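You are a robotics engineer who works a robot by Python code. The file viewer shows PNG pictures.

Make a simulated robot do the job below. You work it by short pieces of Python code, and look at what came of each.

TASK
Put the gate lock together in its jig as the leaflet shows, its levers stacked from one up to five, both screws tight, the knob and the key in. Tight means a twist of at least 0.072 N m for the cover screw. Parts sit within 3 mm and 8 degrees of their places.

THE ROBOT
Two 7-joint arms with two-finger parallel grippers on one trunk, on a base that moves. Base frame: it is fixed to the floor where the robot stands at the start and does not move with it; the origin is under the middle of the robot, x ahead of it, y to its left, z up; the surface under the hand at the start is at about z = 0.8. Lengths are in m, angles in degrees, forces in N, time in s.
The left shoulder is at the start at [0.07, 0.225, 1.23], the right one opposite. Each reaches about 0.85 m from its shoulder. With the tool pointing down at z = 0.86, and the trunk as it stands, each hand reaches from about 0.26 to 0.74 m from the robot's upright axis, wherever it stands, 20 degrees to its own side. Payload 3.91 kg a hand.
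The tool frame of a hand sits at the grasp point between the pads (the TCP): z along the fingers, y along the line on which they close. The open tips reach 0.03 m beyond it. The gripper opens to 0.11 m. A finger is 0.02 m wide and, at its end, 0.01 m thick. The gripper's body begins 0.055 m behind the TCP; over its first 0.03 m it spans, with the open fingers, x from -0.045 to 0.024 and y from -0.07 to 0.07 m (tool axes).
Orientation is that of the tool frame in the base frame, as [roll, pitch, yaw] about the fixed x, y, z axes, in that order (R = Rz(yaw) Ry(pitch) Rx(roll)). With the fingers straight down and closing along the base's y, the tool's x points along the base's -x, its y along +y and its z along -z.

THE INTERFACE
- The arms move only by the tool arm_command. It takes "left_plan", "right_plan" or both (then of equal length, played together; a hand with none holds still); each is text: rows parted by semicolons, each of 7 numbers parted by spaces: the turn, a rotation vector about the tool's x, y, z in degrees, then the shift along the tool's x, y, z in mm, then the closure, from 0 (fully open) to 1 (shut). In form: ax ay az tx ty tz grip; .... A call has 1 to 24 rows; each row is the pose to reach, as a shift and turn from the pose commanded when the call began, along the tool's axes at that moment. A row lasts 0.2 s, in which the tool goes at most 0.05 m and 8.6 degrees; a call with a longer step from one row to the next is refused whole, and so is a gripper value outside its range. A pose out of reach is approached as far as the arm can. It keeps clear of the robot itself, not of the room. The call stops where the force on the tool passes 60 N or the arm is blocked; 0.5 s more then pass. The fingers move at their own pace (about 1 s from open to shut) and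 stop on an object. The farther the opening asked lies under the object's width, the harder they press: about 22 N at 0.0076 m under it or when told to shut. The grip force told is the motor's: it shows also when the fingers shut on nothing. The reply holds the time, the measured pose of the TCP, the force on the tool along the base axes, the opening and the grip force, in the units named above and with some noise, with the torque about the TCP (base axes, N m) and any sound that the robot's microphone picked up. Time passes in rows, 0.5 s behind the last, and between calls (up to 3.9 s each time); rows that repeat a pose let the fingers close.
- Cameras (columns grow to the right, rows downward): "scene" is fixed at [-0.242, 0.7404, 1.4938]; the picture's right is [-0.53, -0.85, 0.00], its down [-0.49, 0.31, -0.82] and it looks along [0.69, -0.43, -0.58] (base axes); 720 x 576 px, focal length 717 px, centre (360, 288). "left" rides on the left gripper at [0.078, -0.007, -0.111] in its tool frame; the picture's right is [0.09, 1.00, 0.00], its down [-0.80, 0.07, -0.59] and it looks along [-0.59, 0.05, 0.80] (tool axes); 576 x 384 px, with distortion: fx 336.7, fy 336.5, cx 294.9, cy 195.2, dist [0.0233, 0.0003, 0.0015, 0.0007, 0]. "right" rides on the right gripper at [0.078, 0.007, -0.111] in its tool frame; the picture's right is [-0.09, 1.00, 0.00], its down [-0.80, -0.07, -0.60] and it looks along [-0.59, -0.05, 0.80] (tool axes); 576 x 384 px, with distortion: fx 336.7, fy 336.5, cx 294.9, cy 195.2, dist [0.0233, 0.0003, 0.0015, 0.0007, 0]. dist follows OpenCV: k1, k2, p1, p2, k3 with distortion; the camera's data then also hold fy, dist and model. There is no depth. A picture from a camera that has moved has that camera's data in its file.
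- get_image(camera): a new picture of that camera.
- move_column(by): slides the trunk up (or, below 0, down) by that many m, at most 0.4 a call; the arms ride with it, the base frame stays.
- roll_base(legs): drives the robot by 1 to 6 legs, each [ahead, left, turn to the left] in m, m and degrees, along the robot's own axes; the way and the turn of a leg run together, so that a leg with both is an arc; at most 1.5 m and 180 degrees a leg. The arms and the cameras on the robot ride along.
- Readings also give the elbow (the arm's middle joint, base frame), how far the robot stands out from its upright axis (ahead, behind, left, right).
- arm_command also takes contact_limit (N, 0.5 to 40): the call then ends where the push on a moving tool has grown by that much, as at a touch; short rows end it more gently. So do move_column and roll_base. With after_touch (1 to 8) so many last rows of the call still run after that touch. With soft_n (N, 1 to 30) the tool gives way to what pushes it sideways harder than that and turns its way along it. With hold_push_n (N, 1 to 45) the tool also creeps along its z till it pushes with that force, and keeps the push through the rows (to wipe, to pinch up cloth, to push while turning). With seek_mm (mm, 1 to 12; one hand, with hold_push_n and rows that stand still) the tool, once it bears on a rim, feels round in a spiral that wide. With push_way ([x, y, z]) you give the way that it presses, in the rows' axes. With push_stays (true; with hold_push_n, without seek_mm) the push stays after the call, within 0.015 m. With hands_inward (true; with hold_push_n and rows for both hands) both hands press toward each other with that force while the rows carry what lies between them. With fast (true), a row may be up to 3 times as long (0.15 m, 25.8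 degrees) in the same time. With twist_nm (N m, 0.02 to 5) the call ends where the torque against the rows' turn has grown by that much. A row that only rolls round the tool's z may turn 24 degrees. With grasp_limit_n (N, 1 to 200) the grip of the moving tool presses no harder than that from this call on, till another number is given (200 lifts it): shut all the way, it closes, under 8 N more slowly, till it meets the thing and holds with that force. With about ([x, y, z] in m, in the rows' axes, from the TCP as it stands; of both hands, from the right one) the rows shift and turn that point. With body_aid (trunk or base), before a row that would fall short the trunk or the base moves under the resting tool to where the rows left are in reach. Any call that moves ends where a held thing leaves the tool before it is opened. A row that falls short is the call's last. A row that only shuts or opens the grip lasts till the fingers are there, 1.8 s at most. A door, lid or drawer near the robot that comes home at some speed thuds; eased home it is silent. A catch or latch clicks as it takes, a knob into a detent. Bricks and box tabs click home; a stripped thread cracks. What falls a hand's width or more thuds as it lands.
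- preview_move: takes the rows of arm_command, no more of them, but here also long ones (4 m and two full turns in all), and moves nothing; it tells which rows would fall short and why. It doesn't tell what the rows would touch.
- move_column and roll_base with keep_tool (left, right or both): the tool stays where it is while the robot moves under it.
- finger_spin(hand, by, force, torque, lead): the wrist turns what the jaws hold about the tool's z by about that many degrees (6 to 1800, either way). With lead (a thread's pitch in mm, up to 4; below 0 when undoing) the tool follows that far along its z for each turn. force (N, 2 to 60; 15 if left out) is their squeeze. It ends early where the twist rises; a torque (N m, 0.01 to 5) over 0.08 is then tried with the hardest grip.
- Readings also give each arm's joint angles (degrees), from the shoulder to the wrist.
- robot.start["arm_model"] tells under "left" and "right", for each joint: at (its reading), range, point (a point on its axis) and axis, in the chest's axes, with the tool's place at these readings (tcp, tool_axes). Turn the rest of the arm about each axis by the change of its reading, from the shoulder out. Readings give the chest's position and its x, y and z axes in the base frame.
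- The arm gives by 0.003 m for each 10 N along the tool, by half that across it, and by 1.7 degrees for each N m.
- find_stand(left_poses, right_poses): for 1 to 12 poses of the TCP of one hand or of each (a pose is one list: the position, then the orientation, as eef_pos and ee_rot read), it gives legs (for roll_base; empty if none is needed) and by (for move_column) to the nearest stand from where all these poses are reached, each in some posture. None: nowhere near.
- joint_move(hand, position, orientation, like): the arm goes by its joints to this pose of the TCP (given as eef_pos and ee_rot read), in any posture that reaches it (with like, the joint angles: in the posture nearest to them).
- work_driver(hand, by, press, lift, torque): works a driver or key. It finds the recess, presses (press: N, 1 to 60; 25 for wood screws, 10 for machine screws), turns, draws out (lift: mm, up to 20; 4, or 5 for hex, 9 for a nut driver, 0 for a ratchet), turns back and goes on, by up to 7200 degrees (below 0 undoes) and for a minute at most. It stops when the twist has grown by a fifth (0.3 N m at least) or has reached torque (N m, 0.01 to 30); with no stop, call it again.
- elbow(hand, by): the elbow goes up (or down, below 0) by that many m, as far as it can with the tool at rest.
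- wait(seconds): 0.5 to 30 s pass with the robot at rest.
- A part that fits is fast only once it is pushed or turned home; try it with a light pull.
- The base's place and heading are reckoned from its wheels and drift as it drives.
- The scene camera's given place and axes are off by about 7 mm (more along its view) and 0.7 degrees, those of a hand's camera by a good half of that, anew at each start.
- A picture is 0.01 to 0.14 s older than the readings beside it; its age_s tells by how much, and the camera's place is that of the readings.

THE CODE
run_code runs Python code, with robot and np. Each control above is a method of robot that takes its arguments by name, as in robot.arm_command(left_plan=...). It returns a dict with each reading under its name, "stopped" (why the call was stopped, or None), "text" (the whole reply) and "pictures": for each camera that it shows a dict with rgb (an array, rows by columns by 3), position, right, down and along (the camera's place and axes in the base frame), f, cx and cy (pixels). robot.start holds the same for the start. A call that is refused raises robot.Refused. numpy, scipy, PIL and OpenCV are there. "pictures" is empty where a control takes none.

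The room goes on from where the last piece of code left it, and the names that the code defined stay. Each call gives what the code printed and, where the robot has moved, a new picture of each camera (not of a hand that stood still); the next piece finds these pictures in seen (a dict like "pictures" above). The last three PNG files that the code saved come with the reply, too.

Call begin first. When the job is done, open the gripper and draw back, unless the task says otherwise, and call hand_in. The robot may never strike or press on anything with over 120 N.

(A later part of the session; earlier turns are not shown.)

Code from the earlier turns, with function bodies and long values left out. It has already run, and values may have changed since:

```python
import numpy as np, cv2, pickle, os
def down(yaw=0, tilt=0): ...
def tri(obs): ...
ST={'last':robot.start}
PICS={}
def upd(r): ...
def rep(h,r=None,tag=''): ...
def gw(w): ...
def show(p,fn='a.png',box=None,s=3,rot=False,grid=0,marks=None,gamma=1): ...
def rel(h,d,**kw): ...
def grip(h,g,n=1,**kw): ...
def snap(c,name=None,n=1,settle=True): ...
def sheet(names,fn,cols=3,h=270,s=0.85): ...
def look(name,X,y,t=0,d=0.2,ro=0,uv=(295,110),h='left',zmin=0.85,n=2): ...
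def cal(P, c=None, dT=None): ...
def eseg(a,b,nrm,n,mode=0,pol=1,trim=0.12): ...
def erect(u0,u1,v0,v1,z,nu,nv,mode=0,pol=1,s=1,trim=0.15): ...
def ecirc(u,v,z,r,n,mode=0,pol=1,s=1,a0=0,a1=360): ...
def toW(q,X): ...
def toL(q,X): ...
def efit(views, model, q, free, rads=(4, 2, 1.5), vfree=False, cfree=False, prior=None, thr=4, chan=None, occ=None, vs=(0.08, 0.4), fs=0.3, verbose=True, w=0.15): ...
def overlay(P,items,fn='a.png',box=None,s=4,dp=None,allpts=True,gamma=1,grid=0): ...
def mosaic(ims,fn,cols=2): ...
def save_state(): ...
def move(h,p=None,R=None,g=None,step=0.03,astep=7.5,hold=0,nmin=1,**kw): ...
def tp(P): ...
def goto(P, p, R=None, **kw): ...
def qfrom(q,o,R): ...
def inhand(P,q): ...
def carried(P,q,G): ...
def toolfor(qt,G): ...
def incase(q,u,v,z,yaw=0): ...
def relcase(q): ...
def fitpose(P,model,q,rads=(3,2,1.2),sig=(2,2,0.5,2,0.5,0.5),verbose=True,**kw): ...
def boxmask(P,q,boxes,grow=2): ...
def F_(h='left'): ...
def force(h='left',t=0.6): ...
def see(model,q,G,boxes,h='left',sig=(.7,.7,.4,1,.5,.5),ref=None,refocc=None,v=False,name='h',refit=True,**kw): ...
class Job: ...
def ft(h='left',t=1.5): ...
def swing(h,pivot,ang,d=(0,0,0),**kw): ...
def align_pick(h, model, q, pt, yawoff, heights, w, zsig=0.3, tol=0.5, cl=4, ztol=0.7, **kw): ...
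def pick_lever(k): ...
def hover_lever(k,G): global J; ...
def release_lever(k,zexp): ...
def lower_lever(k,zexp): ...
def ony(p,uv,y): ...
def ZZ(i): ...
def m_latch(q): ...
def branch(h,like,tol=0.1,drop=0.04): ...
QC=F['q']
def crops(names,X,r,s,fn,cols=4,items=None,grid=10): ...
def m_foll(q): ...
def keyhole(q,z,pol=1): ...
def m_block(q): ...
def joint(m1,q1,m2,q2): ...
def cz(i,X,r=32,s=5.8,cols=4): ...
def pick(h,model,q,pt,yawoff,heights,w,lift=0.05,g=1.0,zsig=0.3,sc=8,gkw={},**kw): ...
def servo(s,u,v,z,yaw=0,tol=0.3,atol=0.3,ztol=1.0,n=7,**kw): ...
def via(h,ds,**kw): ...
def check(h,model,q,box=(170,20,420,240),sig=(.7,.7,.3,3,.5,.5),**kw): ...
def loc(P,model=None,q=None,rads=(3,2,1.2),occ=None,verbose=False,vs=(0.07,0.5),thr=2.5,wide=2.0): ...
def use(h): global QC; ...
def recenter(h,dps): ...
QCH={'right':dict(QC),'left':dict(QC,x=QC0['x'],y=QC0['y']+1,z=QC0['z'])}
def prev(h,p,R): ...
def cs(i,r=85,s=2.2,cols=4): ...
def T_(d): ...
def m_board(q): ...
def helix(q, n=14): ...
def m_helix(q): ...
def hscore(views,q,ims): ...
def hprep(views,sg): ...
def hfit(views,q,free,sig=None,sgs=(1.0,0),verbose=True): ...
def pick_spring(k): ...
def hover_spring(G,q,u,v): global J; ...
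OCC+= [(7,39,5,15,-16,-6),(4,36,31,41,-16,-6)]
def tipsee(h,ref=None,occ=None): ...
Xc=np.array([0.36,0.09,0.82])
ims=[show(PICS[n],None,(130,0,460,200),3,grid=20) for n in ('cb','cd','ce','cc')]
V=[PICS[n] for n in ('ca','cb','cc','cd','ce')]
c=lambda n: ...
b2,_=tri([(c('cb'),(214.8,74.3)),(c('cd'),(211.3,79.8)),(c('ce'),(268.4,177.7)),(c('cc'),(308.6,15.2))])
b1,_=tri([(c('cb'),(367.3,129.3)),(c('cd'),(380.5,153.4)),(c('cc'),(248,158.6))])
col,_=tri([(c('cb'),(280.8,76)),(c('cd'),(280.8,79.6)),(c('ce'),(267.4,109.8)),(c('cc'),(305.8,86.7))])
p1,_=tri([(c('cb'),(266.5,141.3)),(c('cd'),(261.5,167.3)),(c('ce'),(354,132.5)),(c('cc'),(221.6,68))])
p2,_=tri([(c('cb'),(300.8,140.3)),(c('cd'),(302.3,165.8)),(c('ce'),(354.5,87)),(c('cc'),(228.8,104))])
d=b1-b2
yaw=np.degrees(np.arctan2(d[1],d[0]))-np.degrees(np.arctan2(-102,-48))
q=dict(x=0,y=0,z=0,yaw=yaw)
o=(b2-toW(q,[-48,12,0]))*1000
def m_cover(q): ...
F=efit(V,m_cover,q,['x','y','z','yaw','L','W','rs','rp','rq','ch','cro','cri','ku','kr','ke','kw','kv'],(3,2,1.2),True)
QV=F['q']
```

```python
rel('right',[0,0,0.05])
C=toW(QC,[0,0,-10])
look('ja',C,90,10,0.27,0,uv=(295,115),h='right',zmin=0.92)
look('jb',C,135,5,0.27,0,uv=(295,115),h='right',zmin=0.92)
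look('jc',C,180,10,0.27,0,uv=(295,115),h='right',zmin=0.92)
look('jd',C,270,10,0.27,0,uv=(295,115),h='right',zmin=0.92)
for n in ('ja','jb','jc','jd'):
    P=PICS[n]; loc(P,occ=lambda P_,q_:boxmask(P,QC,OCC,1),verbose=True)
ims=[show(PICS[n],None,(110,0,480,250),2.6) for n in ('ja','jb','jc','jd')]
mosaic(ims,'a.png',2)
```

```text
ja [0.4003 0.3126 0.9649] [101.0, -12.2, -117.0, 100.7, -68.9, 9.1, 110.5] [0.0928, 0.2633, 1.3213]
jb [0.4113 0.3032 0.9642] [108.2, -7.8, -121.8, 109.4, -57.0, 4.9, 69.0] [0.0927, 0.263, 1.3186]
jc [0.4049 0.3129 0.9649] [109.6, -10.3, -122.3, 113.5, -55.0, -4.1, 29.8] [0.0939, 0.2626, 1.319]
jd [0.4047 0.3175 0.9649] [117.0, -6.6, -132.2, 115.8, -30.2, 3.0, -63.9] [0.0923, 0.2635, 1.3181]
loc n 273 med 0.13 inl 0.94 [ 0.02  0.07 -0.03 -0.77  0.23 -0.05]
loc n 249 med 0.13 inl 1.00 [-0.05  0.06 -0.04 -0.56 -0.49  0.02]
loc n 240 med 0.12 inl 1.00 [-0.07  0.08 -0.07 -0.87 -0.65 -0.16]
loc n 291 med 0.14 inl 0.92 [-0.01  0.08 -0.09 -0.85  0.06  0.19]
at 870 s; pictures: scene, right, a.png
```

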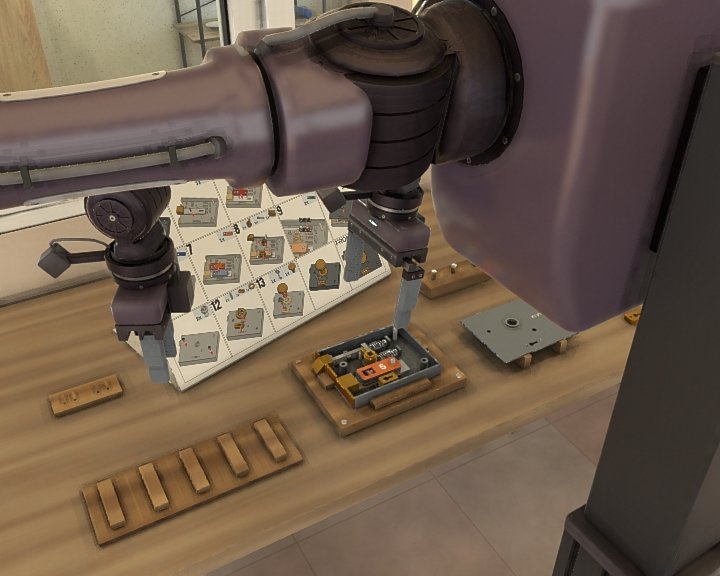

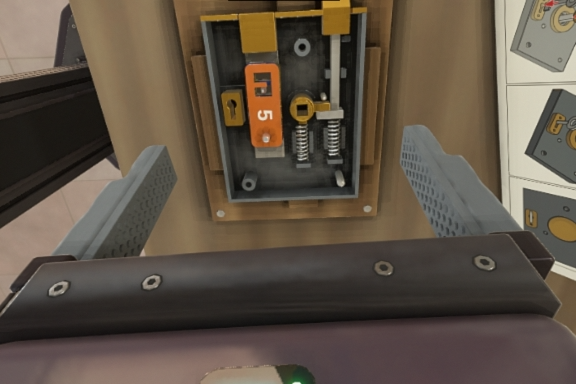

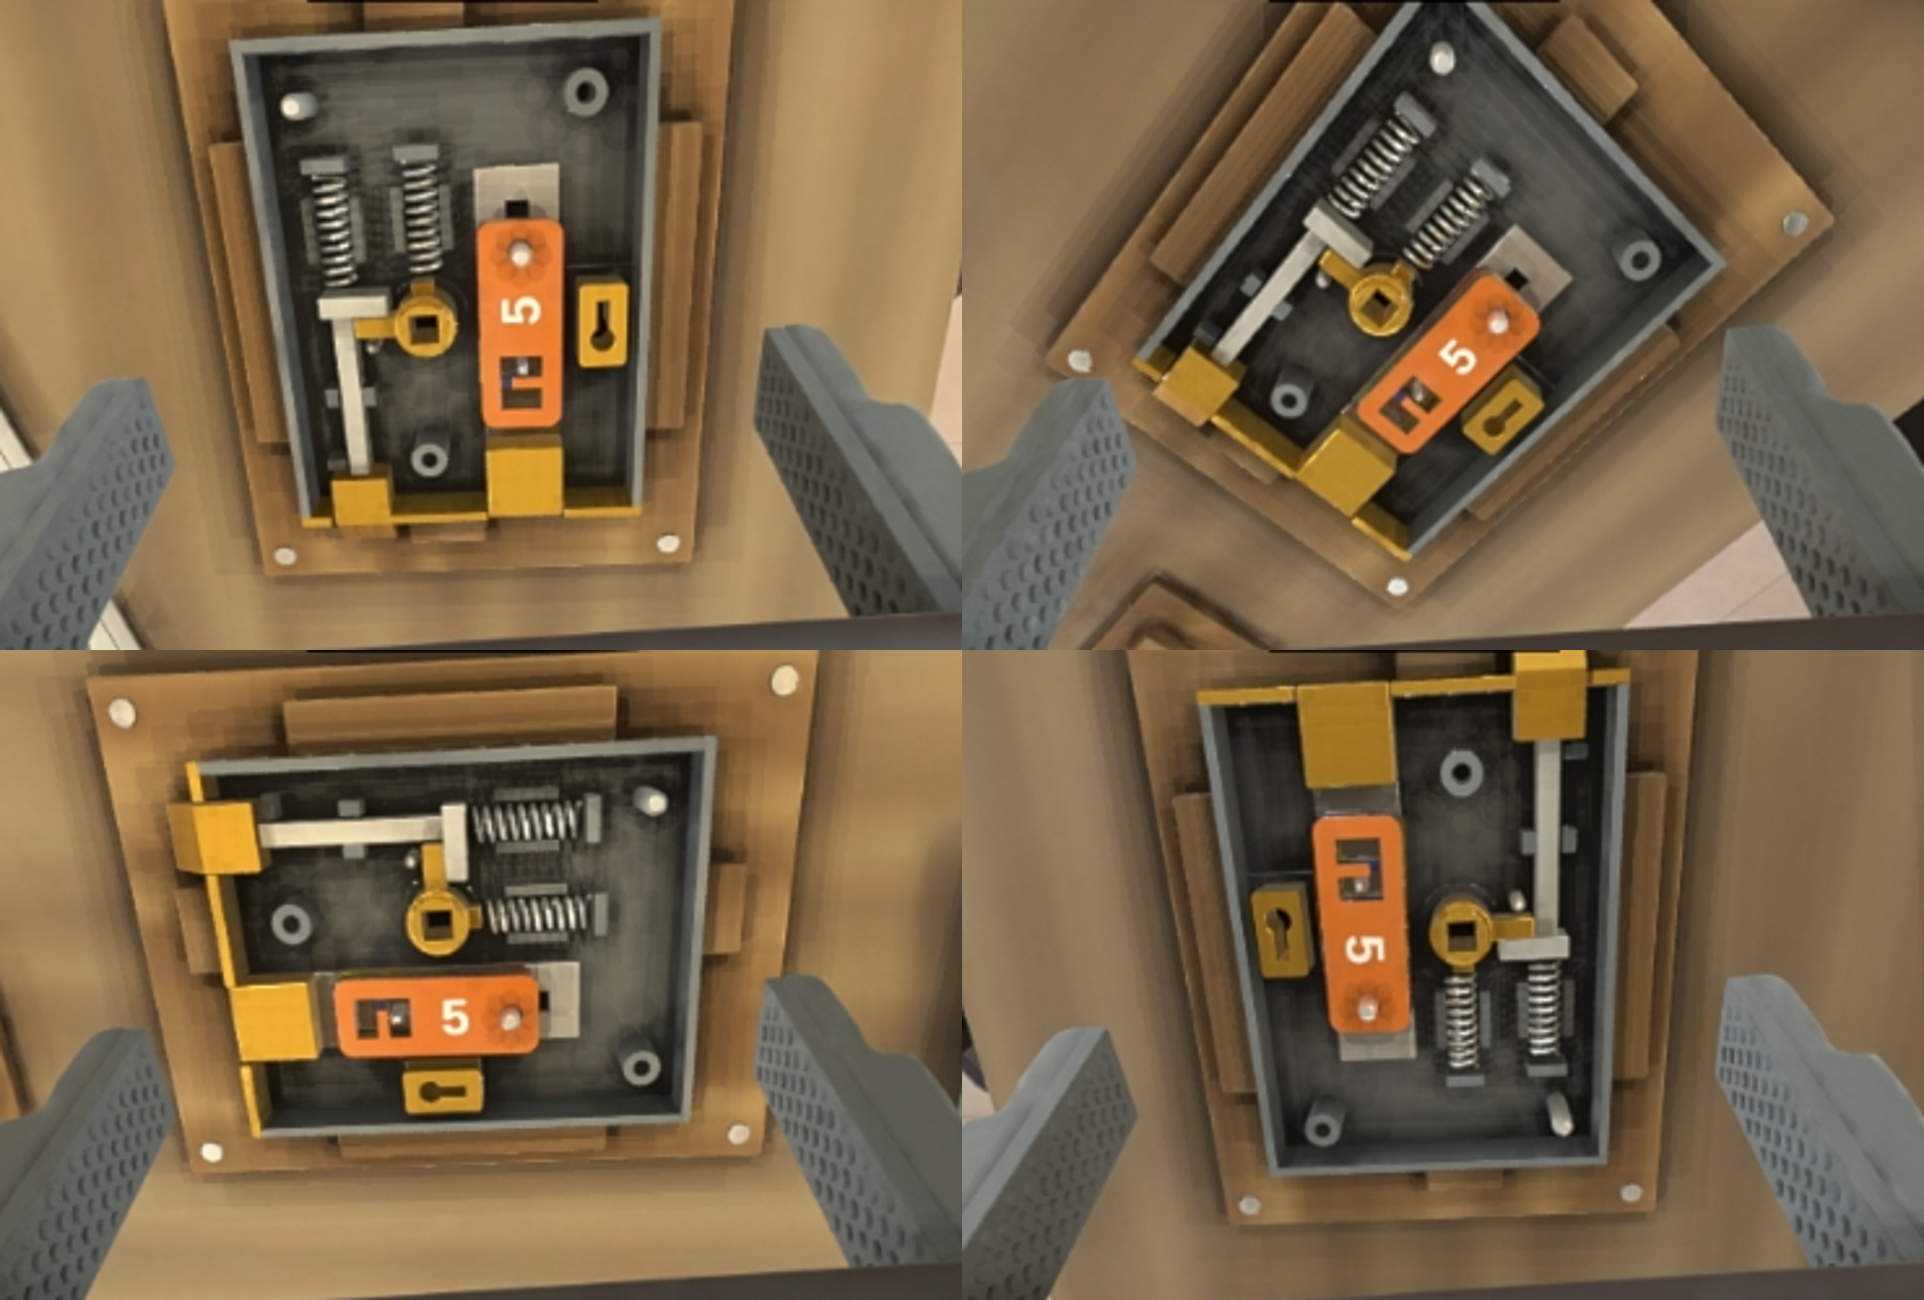

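```python
V=[PICS[n] for n in ('ja','jb','jc','jd')]
recenter('right',[P['dp'] for P in V]); QCH['right']['yaw']+=0.05; use('right')
for P in V: loc(P,occ=lambda P_,q_:boxmask(P,QC,OCC,1),verbose=True)
Z=zp((110,0),2.6); z2=lambda x,y:Z(x-962*(x>962),y-650*(y>650))
T=lambda *a:toL(QC,tri([(c(n),z2(x,y)) for n,x,y in a])[0]).round(1)
s1=T(('ja',285,555),('jb',1080,360),('jc',122,713)); s2=T(('ja',668,543),('jb',1398,586),('jc',211,1152))
s3=T(('jb',1795,222),('jc',738,1133),('jd',1249,1205)); s4=T(('jc',785,680),('jd',1631,1193)); print(s1,s2,s3,s4)
print(T(('ja',265,574),('jb',1045,357),('jc',87,677)),T(('jb',1835,218),('jc',760,1156),('jd',1229,1224)))
print('cleat',T(('ja',209,143),('jb',1340,3),('jc',617,685),('jd',1646,1079)),T(('ja',258,441),('jb',1150,260),('jc',283,701),('jd',1666,772)))
print('cleat',T(('ja',701,122),('jc',606,1148),('jd',1222,1091)),T(('ja',684,428),('jc',342,1157),('jd',1173,794)))
print('cleat',T(('jb',1572,14),('jc',746,863),('jd',1502,1188)),T(('jb',1637,82),('jc',740,953),('jd',1428,1188)))
```

```text
case for right [np.float64(403.27), np.float64(315.28), np.float64(834.68), -2.24]
loc n 267 med 0.13 inl 0.94 [ 0.03  0.02 -0.01 -0.21  0.38 -0.08]
loc n 265 med 0.12 inl 1.00 [-0.03  0.02 -0.02 -0.01 -0.36  0.04]
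loc n 255 med 0.12 inl 1.00 [-0.05  0.03 -0.05 -0.32 -0.5  -0.12]
loc n 293 med 0.13 inl 0.92 [ 0.    0.03 -0.05 -0.33  0.21  0.22]
[-91.   67.9 -19.3] [-91.4 -68.4 -19.2] [ 91.6 -69.1 -20.5] [ 91.8  67.6 -19.8]
[-99.6  77.  -21.9] [100.3 -78.3 -22.2]
cleat [ 45.4  68.2 -11.8] [-44.9  68.7 -13.4]
cleat [ 45.  -69.8 -14. ] [-45.4 -69.7 -13.6]
cleat [ 83.6  21.5 -11.7] [ 84.7  -4.4 -14.9]
at 870 s; pictures: none, as the robot has not moved
```

```python
open('lib18.py','w').write('''
def m_jig(q):
    o=[]; a,b=q['ju'],q['jv']
    for su in (-1,1):
        for sv in (-1,1): o.append(ecirc(a+su*q['jsu'],b+sv*q['jsv'],q['jsz'],q['jsr'],16,1,1))
    o.append(erect(a-q['jL'],a+q['jL'],b-q['jW'],b+q['jW'],q['jz'],20,16,0,0,1,.04))
    z=q['jcz']
    for s in (-1,1):
        o.append(eseg((a-q['jcl'],b+s*q['jcv'],z),(a+q['jcl'],b+s*q['jcv'],z),(0,s,0),14,0,0,.06))
        for t in (-1,1): o.append(eseg((a+t*q['jcl'],b+s*60,z),(a+t*q['jcl'],b+s*(q['jcv']-1),z),(t,0,0),3,0,0,.15))
    return np.vstack(o)
def m_outer(q):
    L,W=q['L'],q['W']
    return np.vstack([eseg((-L+4,-W,0),(L,-W,0),(0,-1,0),30,0,0,.03),eseg((-L+4,W,0),(L,W,0),(0,1,0),30,0,0,.03),eseg((L,-W,0),(L,W,0),(1,0,0),24,0,0,.04)])
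''')
exec(open('lib18.py').read())
q=dict(QC,ju=0,jv=-0.5,jsu=91.5,jsv=68.2,jsz=-19.8,jsr=3.8,jL=100,jW=77.5,jz=-21,jcz=-13,jcl=45,jcv=69)
ks=['ju','jv','jsu','jsv','jsz','jsr','jL','jW','jz','jcz','jcl','jcv']
occ=lambda P,q_:boxmask(P,QC,[(-70,70,-55,55,-20,0),(-82,-54,27,45,-16,-3)],1)
F=efit(V,m_jig,q,ks,(3,2,1.2),occ=occ,thr=2.5)
for h in ('left','right'): QCH[h].update({k:F['q'][k] for k in ks})
use('right')
mosaic([overlay(PICS[n],[(m_jig,QC)],None,(110,0,480,250),2.6) for n in ('ja','jb','jc','jd')],'a.png',2)
```

```text
n 521 med 0.14 inl 0.98 ju=0.07(0.06) jv=-0.40(0.05) jsu=91.07(0.15) jsv=68.01(0.11) jsz=-18.32(0.35) jsr=3.45(0.05) jL=100.07(0.15) jW=77.08(0.10) jz=-20.29(0.33) jcz=-12.28(0.40) jcl=45.06(0.17) jcv=69.11(0.10)
at 870 s; pictures: a.png
```

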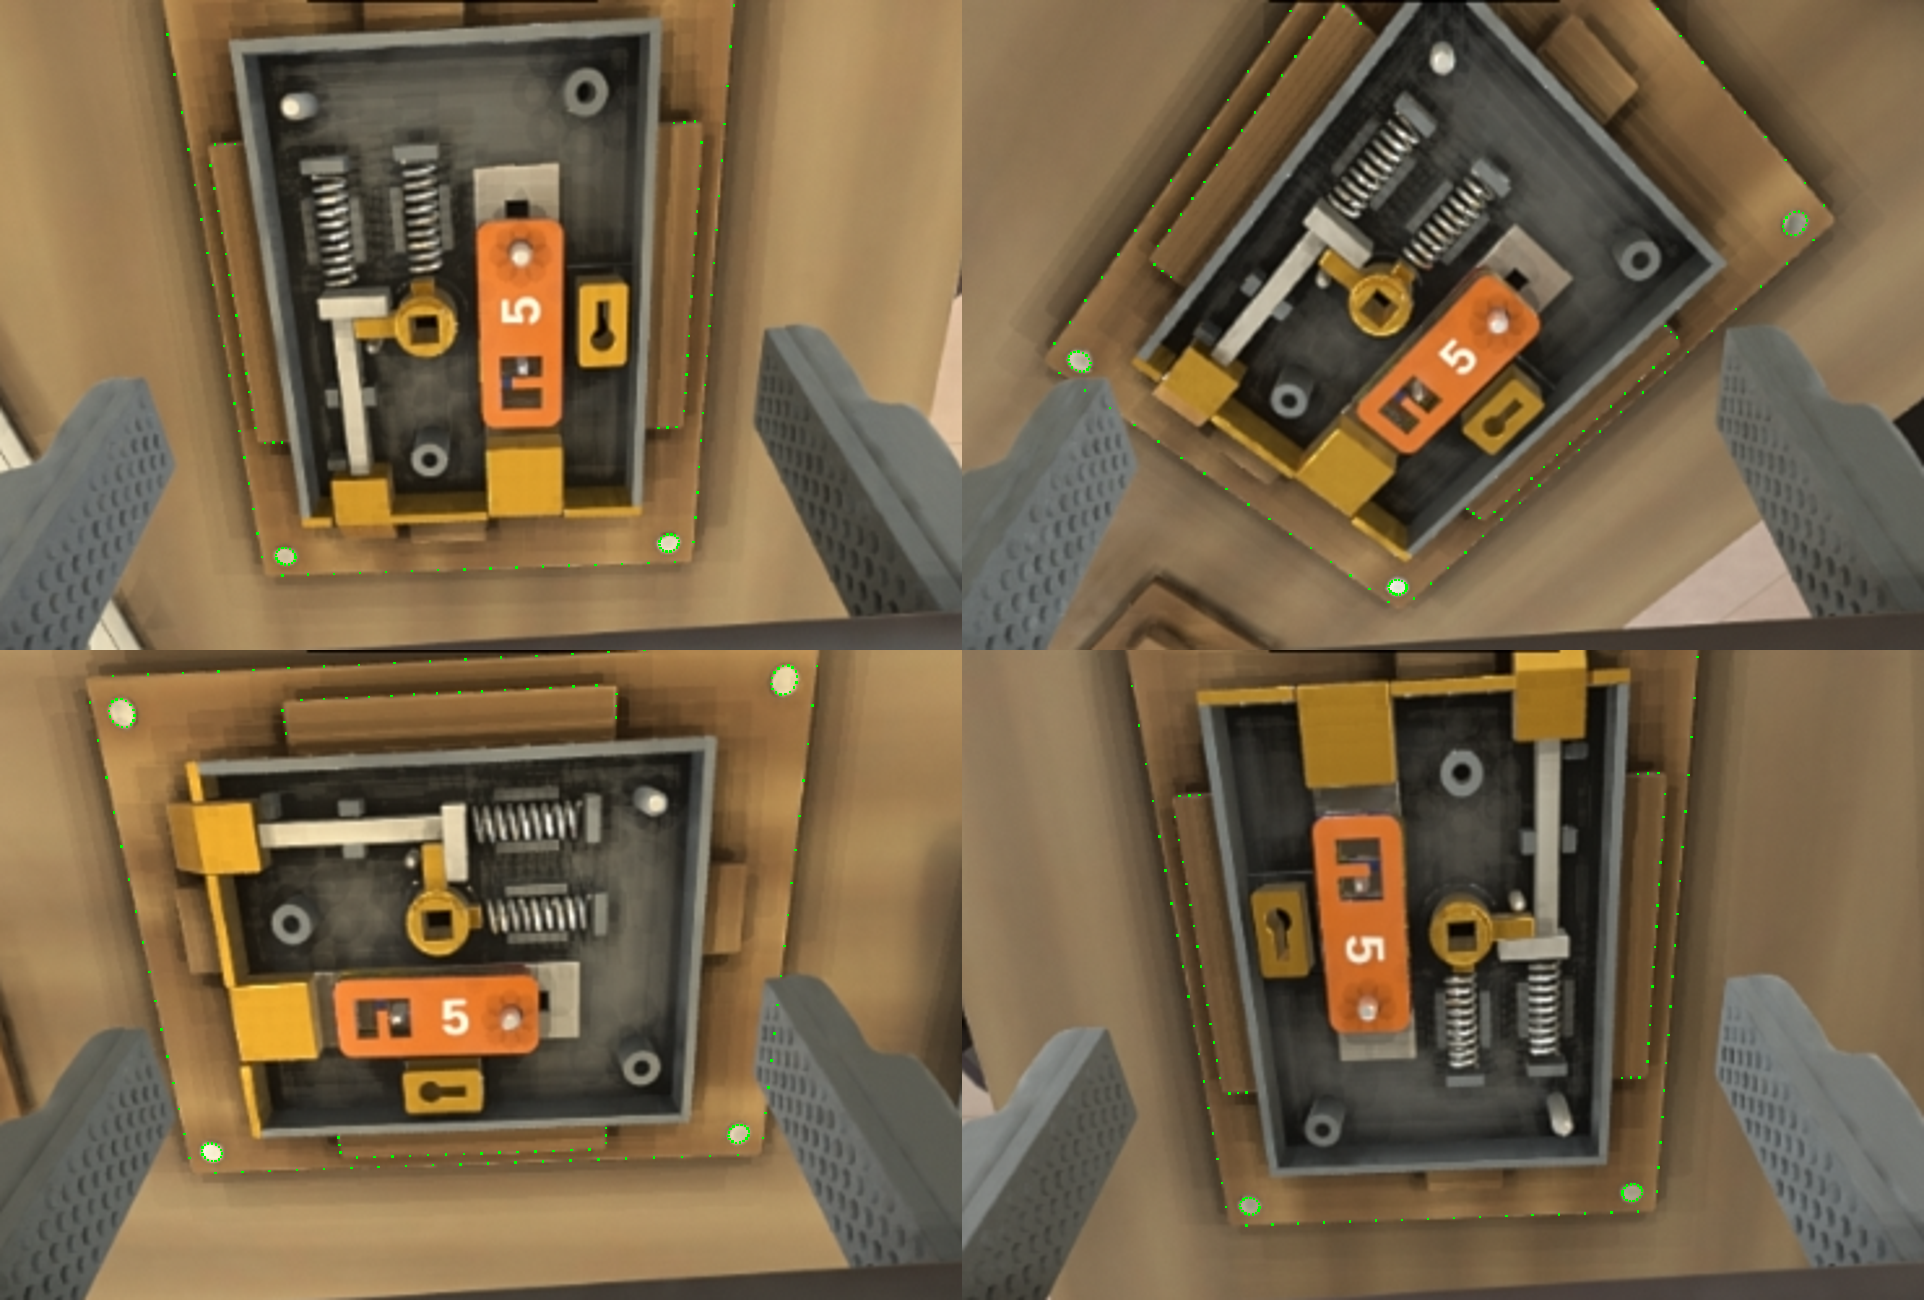

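```python
save_state()
move('right',[0.375,0.12,0.965],down(119),g=gw(0.030))
P,q,ok=align_pick('right',m_cover,QV,(-6,10,0),121,(30,8,1.0),0.030,zsig=1.0,tol=0.5)
print(ok); overlay(P,[(m_cover,q)],'a.png',(60,0,520,260),3.2)
print(ST['last']['right_joint angles'])
```

```text
tips [ 0.86  1.32 30.5 ] yaw 0.28 obj 363.7 86.3 824.1 -2.2 [-0.2 -0.5 -0.4]
  tips [-1.1  -0.35  8.42] yaw -0.24 obj 363.9 87.1 823.1 -2.3 [-0.1 -0.8  0.3]
  tips [-0.53  0.01  8.8 ] yaw -0.24 obj 362.9 86.7 823.5 -2.2 [ 0.3  0.9 -0.5]
  tips [-0.6  -0.11  1.06] yaw 0.27 obj 364.6 87.1 824.4 -2.2 [ 0.1  0.3 -0.3]
  tips [-0.23  0.06  1.35] yaw 0.26 obj 364.2 86.7 823.9 -2.3 [ 0.7 -0.8  0.1]
True
[80.0, 43.1, -126.1, 121.2, -54.9, -27.7, 42.7]
at 883 s; pictures: scene, right, a.png
```

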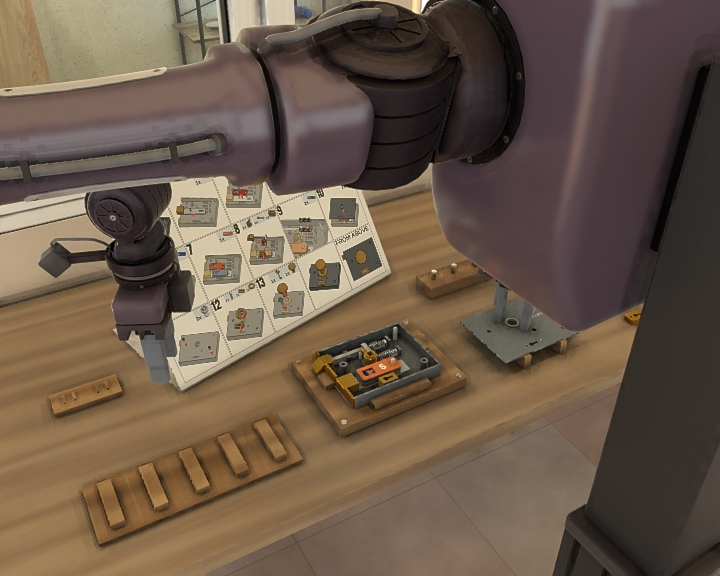

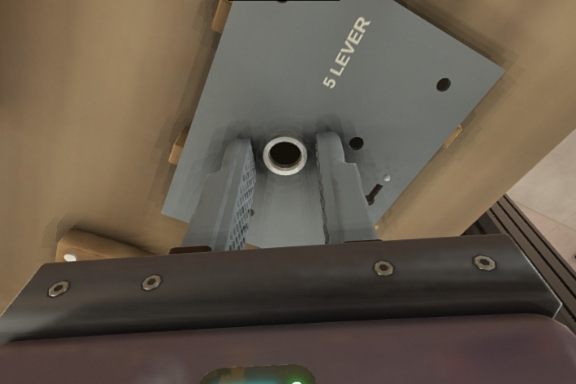

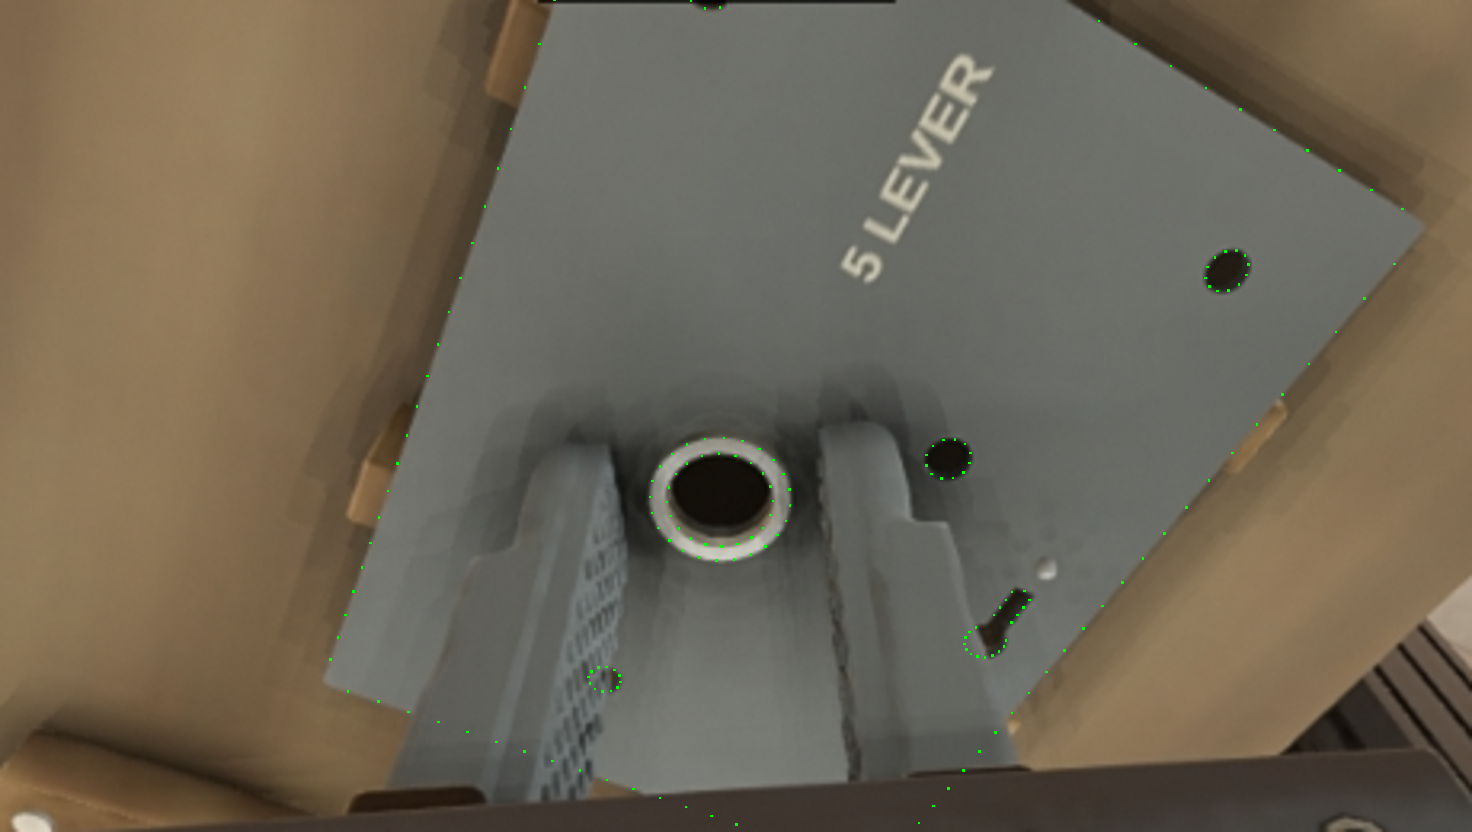

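```python
def cov(q,tag=''):
    P=snap('right','h',2); q=fitpose(P,m_cover,q,sig=(2,2,2,2,2,2),verbose=False); p,R=tp(P)
    print(tag,'tips in cover',toL(q,p+R[:,2]*.03).round(2),'cover z %.2f yaw %.2f rx %.2f ry %.2f'%(q['z'],q['yaw'],q['rx'],q['ry']),ft('right',0.8)); return P,q
r=rel('right',[0,0,-0.003],step=0.0004,contact_limit=2.0); print(r['stopped'])
P,q=cov(q,'touch')
grip('right',1.0,6); rep('right')
P,q=cov(q,'shut'); G=inhand(P,q)
rel('right',[0,0,0.005],step=0.001); rep('right')
P=snap('right','h',1); q=carried(P,q,G)
P,q=cov(q,'lifted'); overlay(P,[(m_cover,q)],'a.png',(60,0,520,260),3.2)
```

```text
stopped in row 4 (right hand): the force on the tool changed by as much as was asked; the commanded pose now lies on the row's line, as far along as the tool got
touch tips in cover [-5.53 10.28  0.71] cover z 824.06 yaw -2.26 rx -0.02 ry 0.14 (array([-0.6,  0.3,  1.1]), array([-0.01, -0.01,  0.  ]))
 right pos [0.373, 0.0907, 0.8545] rot [-180.0, -0.3, -61.1] F [0.7, -0.3, -1.5] T [0.0, -0.03, -0.01] w 0.02 gf 21.8 stop None {}
shut tips in cover [-4.95 10.92  0.98] cover z 823.56 yaw -2.05 rx -0.05 ry 0.18 (array([-0.8,  0.6,  0.3]), array([ 0.11, -0.04, -0.02]))
 right pos [0.3729, 0.0915, 0.8579] rot [-180.0, -0.3, -61.1] F [0.0, 0.5, -3.5] T [0.04, -0.04, -0.01] w 0.0198 gf 22.2 stop None {}
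lifted tips in cover [-4.92 10.84  0.94] cover z 826.95 yaw -1.15 rx 1.10 ry -0.91 (array([-0.5, -0.5, -2.9]), array([ 0.03, -0.03, -0.02]))
at 891 s; pictures: scene, right, a.png
```

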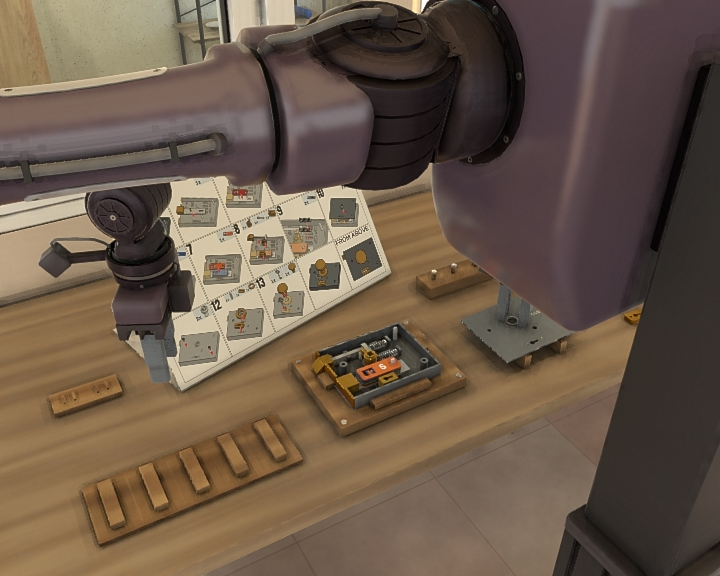

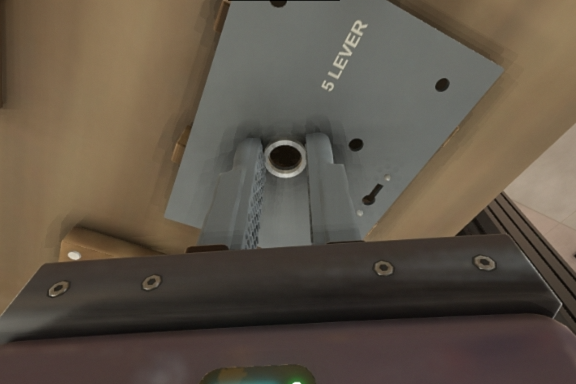

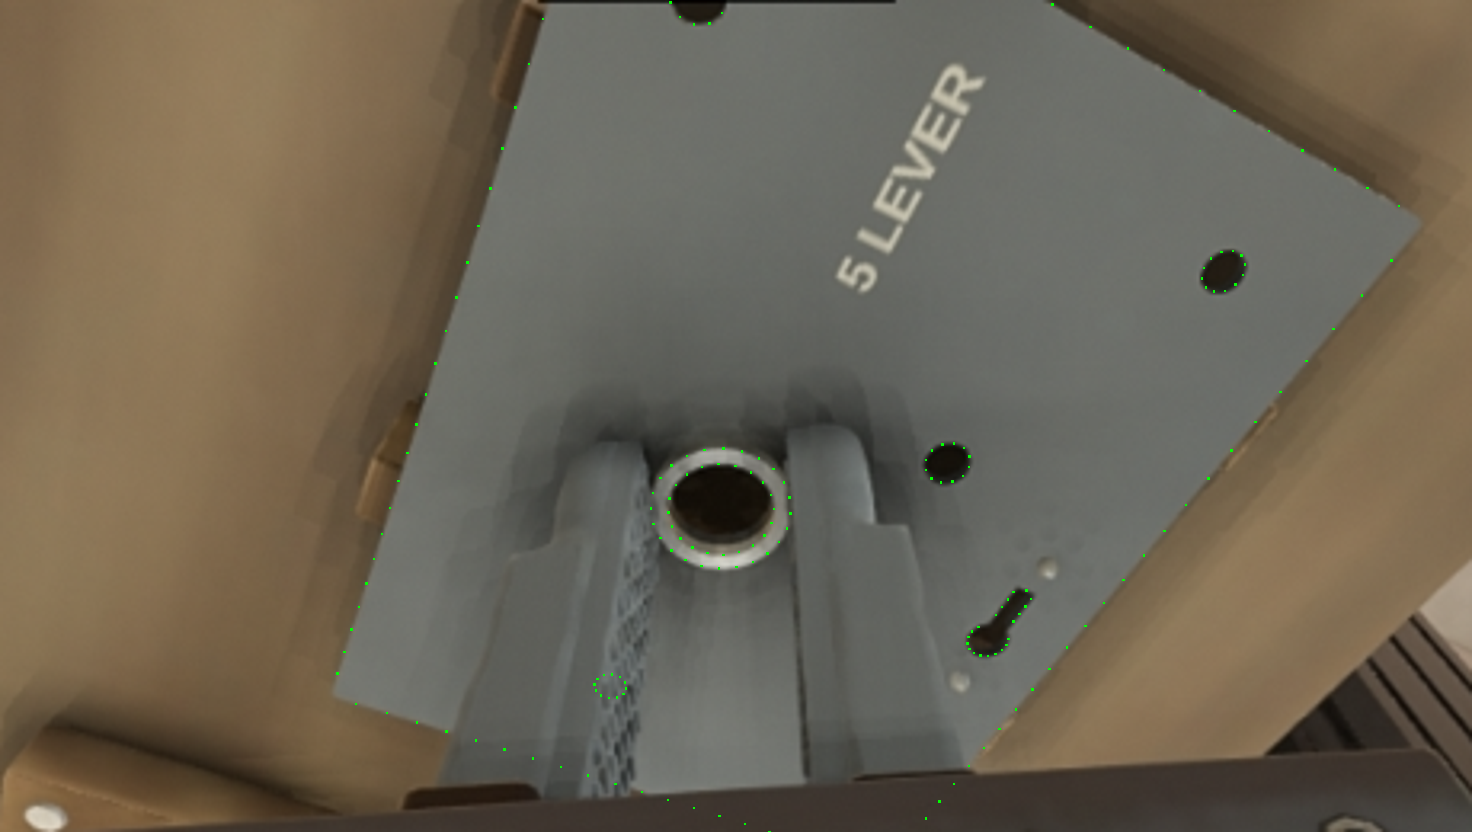

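```python
upd(robot.wait(seconds=3)); P,q=cov(q,'3s')
rel('right',[0,0,0.004],step=0.001); G=inhand(P,q)
P=snap('right','h',1); q=carried(P,q,G); P,q=cov(q,'up')
upd(robot.wait(seconds=3)); P,q=cov(q,'3s'); rep('right')
```

```text
3s tips in cover [-4.92 10.84  0.92] cover z 826.87 yaw -1.11 rx 1.15 ry -0.98 (array([ 0. ,  0.2, -2.6]), array([ 0.01, -0.01,  0.01]))
up tips in cover [-4.93 10.84  0.92] cover z 830.62 yaw -1.09 rx 1.22 ry -0.97 (array([ 0.3,  0.6, -3.1]), array([ 0.03, -0.02, -0.02]))
3s tips in cover [-4.92 10.84  0.92] cover z 830.63 yaw -1.08 rx 1.20 ry -0.97 (array([-0.3,  0.9, -2.5]), array([ 0.02, -0.04,  0.  ]))
 right pos [0.3728, 0.0919, 0.861] rot [-180.0, -0.3, -61.1] F [-0.3, 0.9, -2.5] T [0.02, -0.04, 0.0] w 0.0198 gf 22.4 stop None {}
at 903 s; pictures: scene, right
```

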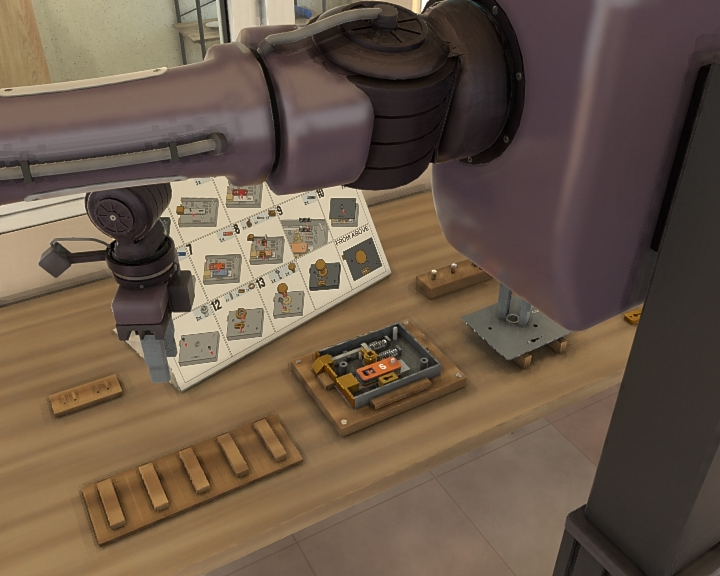

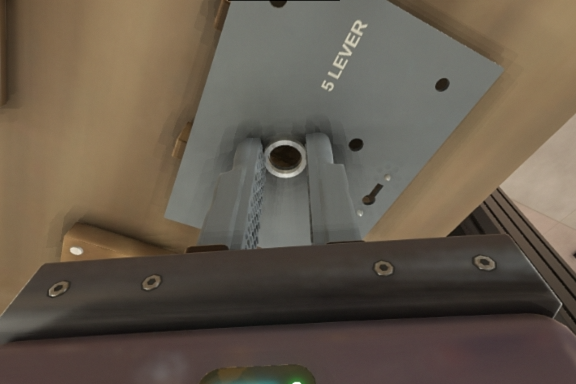

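```python
G=inhand(P,q); Gc=G
rel('right',[0,0,0.03],step=0.004)
P=snap('right','h',1)
qt=incase(q,0,0,26); p,R=toolfor(qt,G)
goto(P,p,R,step=0.012)
def m_ref(q): return np.vstack([m_jig(q),m_outer(q)])
J=Job(m_cover,q,G,[(-70,70,-55,55,-3,0)],h='right',ref=m_ref,refocc=None,sig=(1,1,1,1.5,1,1))
J.see(v=True); J.show('a.png',(0,0,576,260),2.8)
```

```text
loc n 59 med 0.11 inl 0.92 [ 0.06 -0.03  0.05  0.04  0.51  0.03]
n 115 med 0.13 inl 0.95 x=404.50(0.05) y=315.42(0.08) z=859.96(0.15) yaw=-2.06(0.08) rx=-0.01(0.24) ry=-0.31(0.25) 
  at [-0.19  1.22 25.28  0.13 -0.01 -0.31] F [ 0.  -0.3 -2.8] slip [ 0.  -0.   0.1] n 59 0.92
at 910 s; pictures: scene, right, a.png
```

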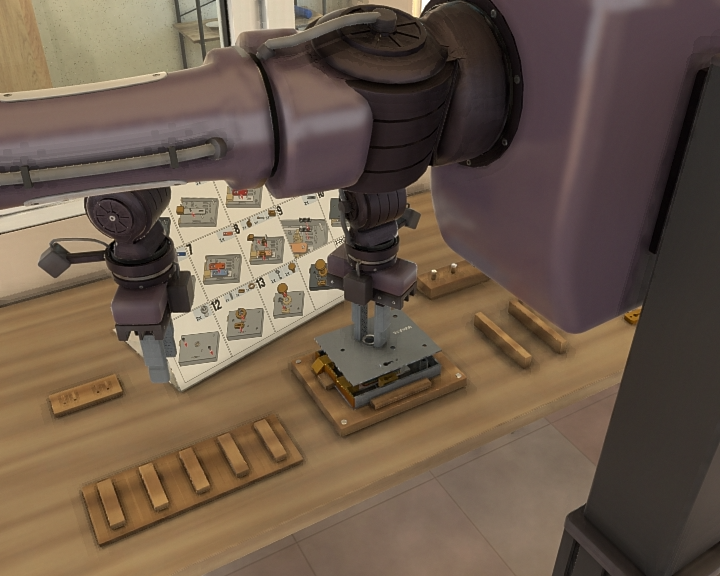

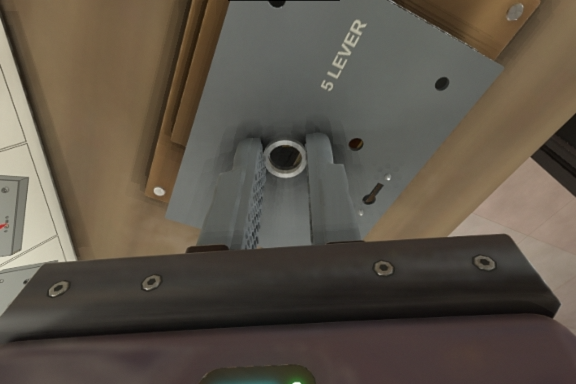

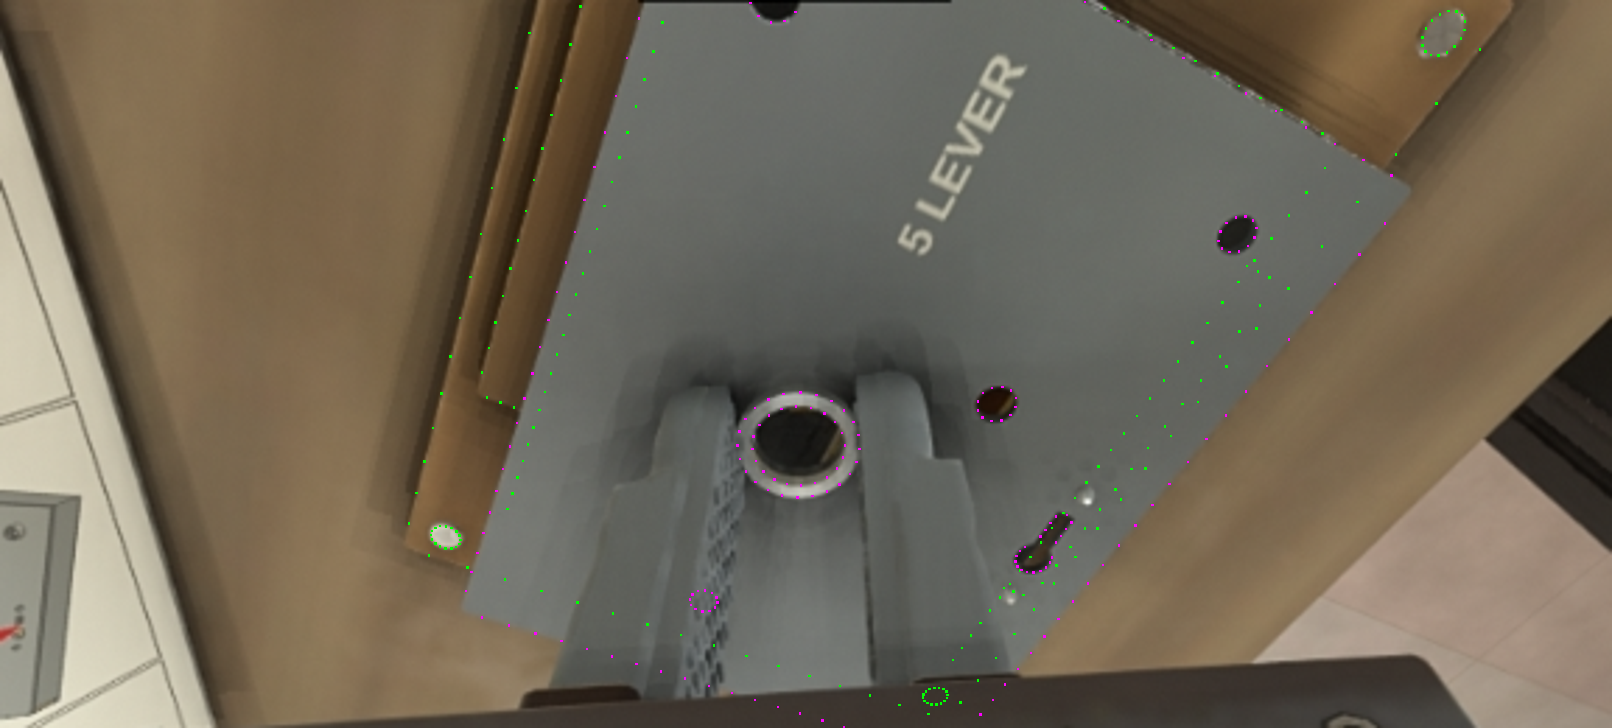

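```python
print(J.servo(0,0,10.3,0,tol=0.3,atol=0.2,ztol=0.8,contact_limit=3))
J.show('a.png',(0,0,576,260),2.8)
```

```text
at [-0.59  0.69 10.54  0.2   0.1  -0.46] F [ 0.2  0.4 -3. ] slip [ 0.  -0.   0.1] n 65 0.85
  at [ 0.02  0.06 10.04  0.26 -0.06  0.31] F [ 0.4  1.  -3. ] slip [ 0.1 -0.   0.1] n 63 0.92
  at [-0.82  0.3  10.57 -0.25 -0.05  0.13] F [-0.4  1.1 -3. ] slip [ 0.1 -0.   0. ] n 64 0.95
  at [-0.03  0.58  9.87  0.27  0.23 -0.12] F [ 0.5  0.3 -2.6] slip [ 0.  -0.   0.1] n 63 0.94
  at [-0.4   0.02 10.1  -0.21  0.02  0.13] F [-1.3  0.  -3.8] slip [ 0.1 -0.   0.1] n 63 0.90
  at [-0.04 -0.43 10.06  0.21 -0.38 -0.18] F [ 0.4 -0.7 -2.2] slip [ 0.1 -0.   0.1] n 63 0.97
  at [ 0.82 -0.39 10.16  0.23 -0.16  0.26] F [ 0.1 -0.7 -3.6] slip [ 0.1 -0.   0. ] n 65 0.88
False
at 919 s; pictures: scene, right, a.png
```

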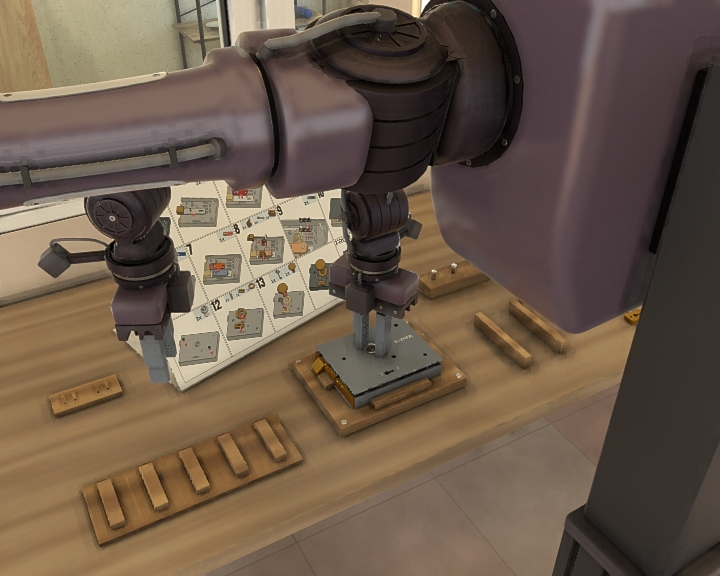

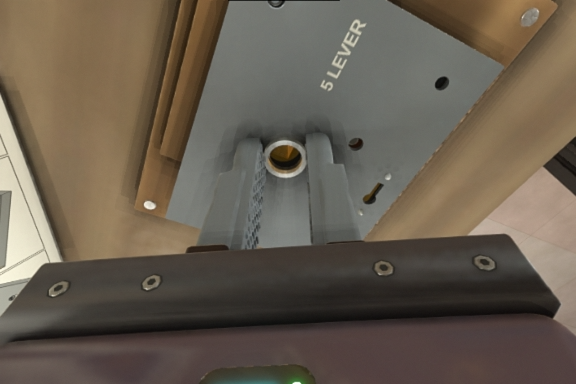

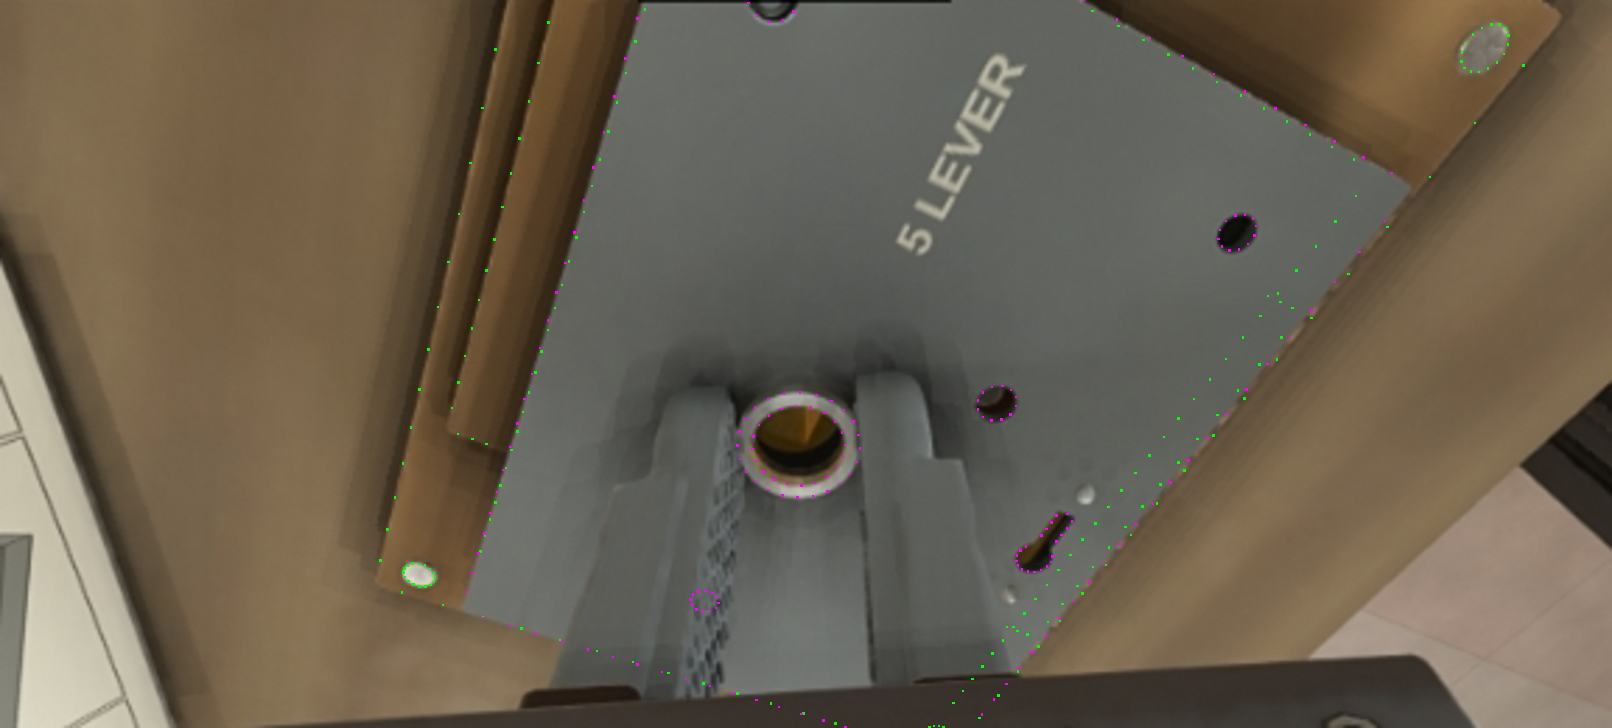

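```python
r=J.go(0.1,-0.05,7.3,rot=False,step=0.0008,contact_limit=3,hold=1); J.see()
if not r['stopped']:
    r=J.go(0,0,5,rot=False,step=0.0008,contact_limit=3,hold=1); J.see()
print(ft('right'))
J.show('a.png',(0,0,576,260),2.8)
```

```text
at [ 0.51 -0.31  8.1   0.21  0.    0.03] F [-0.5 -0.5 -3.2] slip [ 0.1 -0.   0. ] n 66 0.92
  at [ 0.01  0.43  5.15  0.19 -0.05  0.15] F [-0.2  0.1 -3.2] slip [ 0.1 -0.   0.1] n 77 0.86
(array([-0.7,  0.7, -2.5]), array([-0.03, -0.03, -0.01]))
at 924 s; pictures: scene, right, a.png
```

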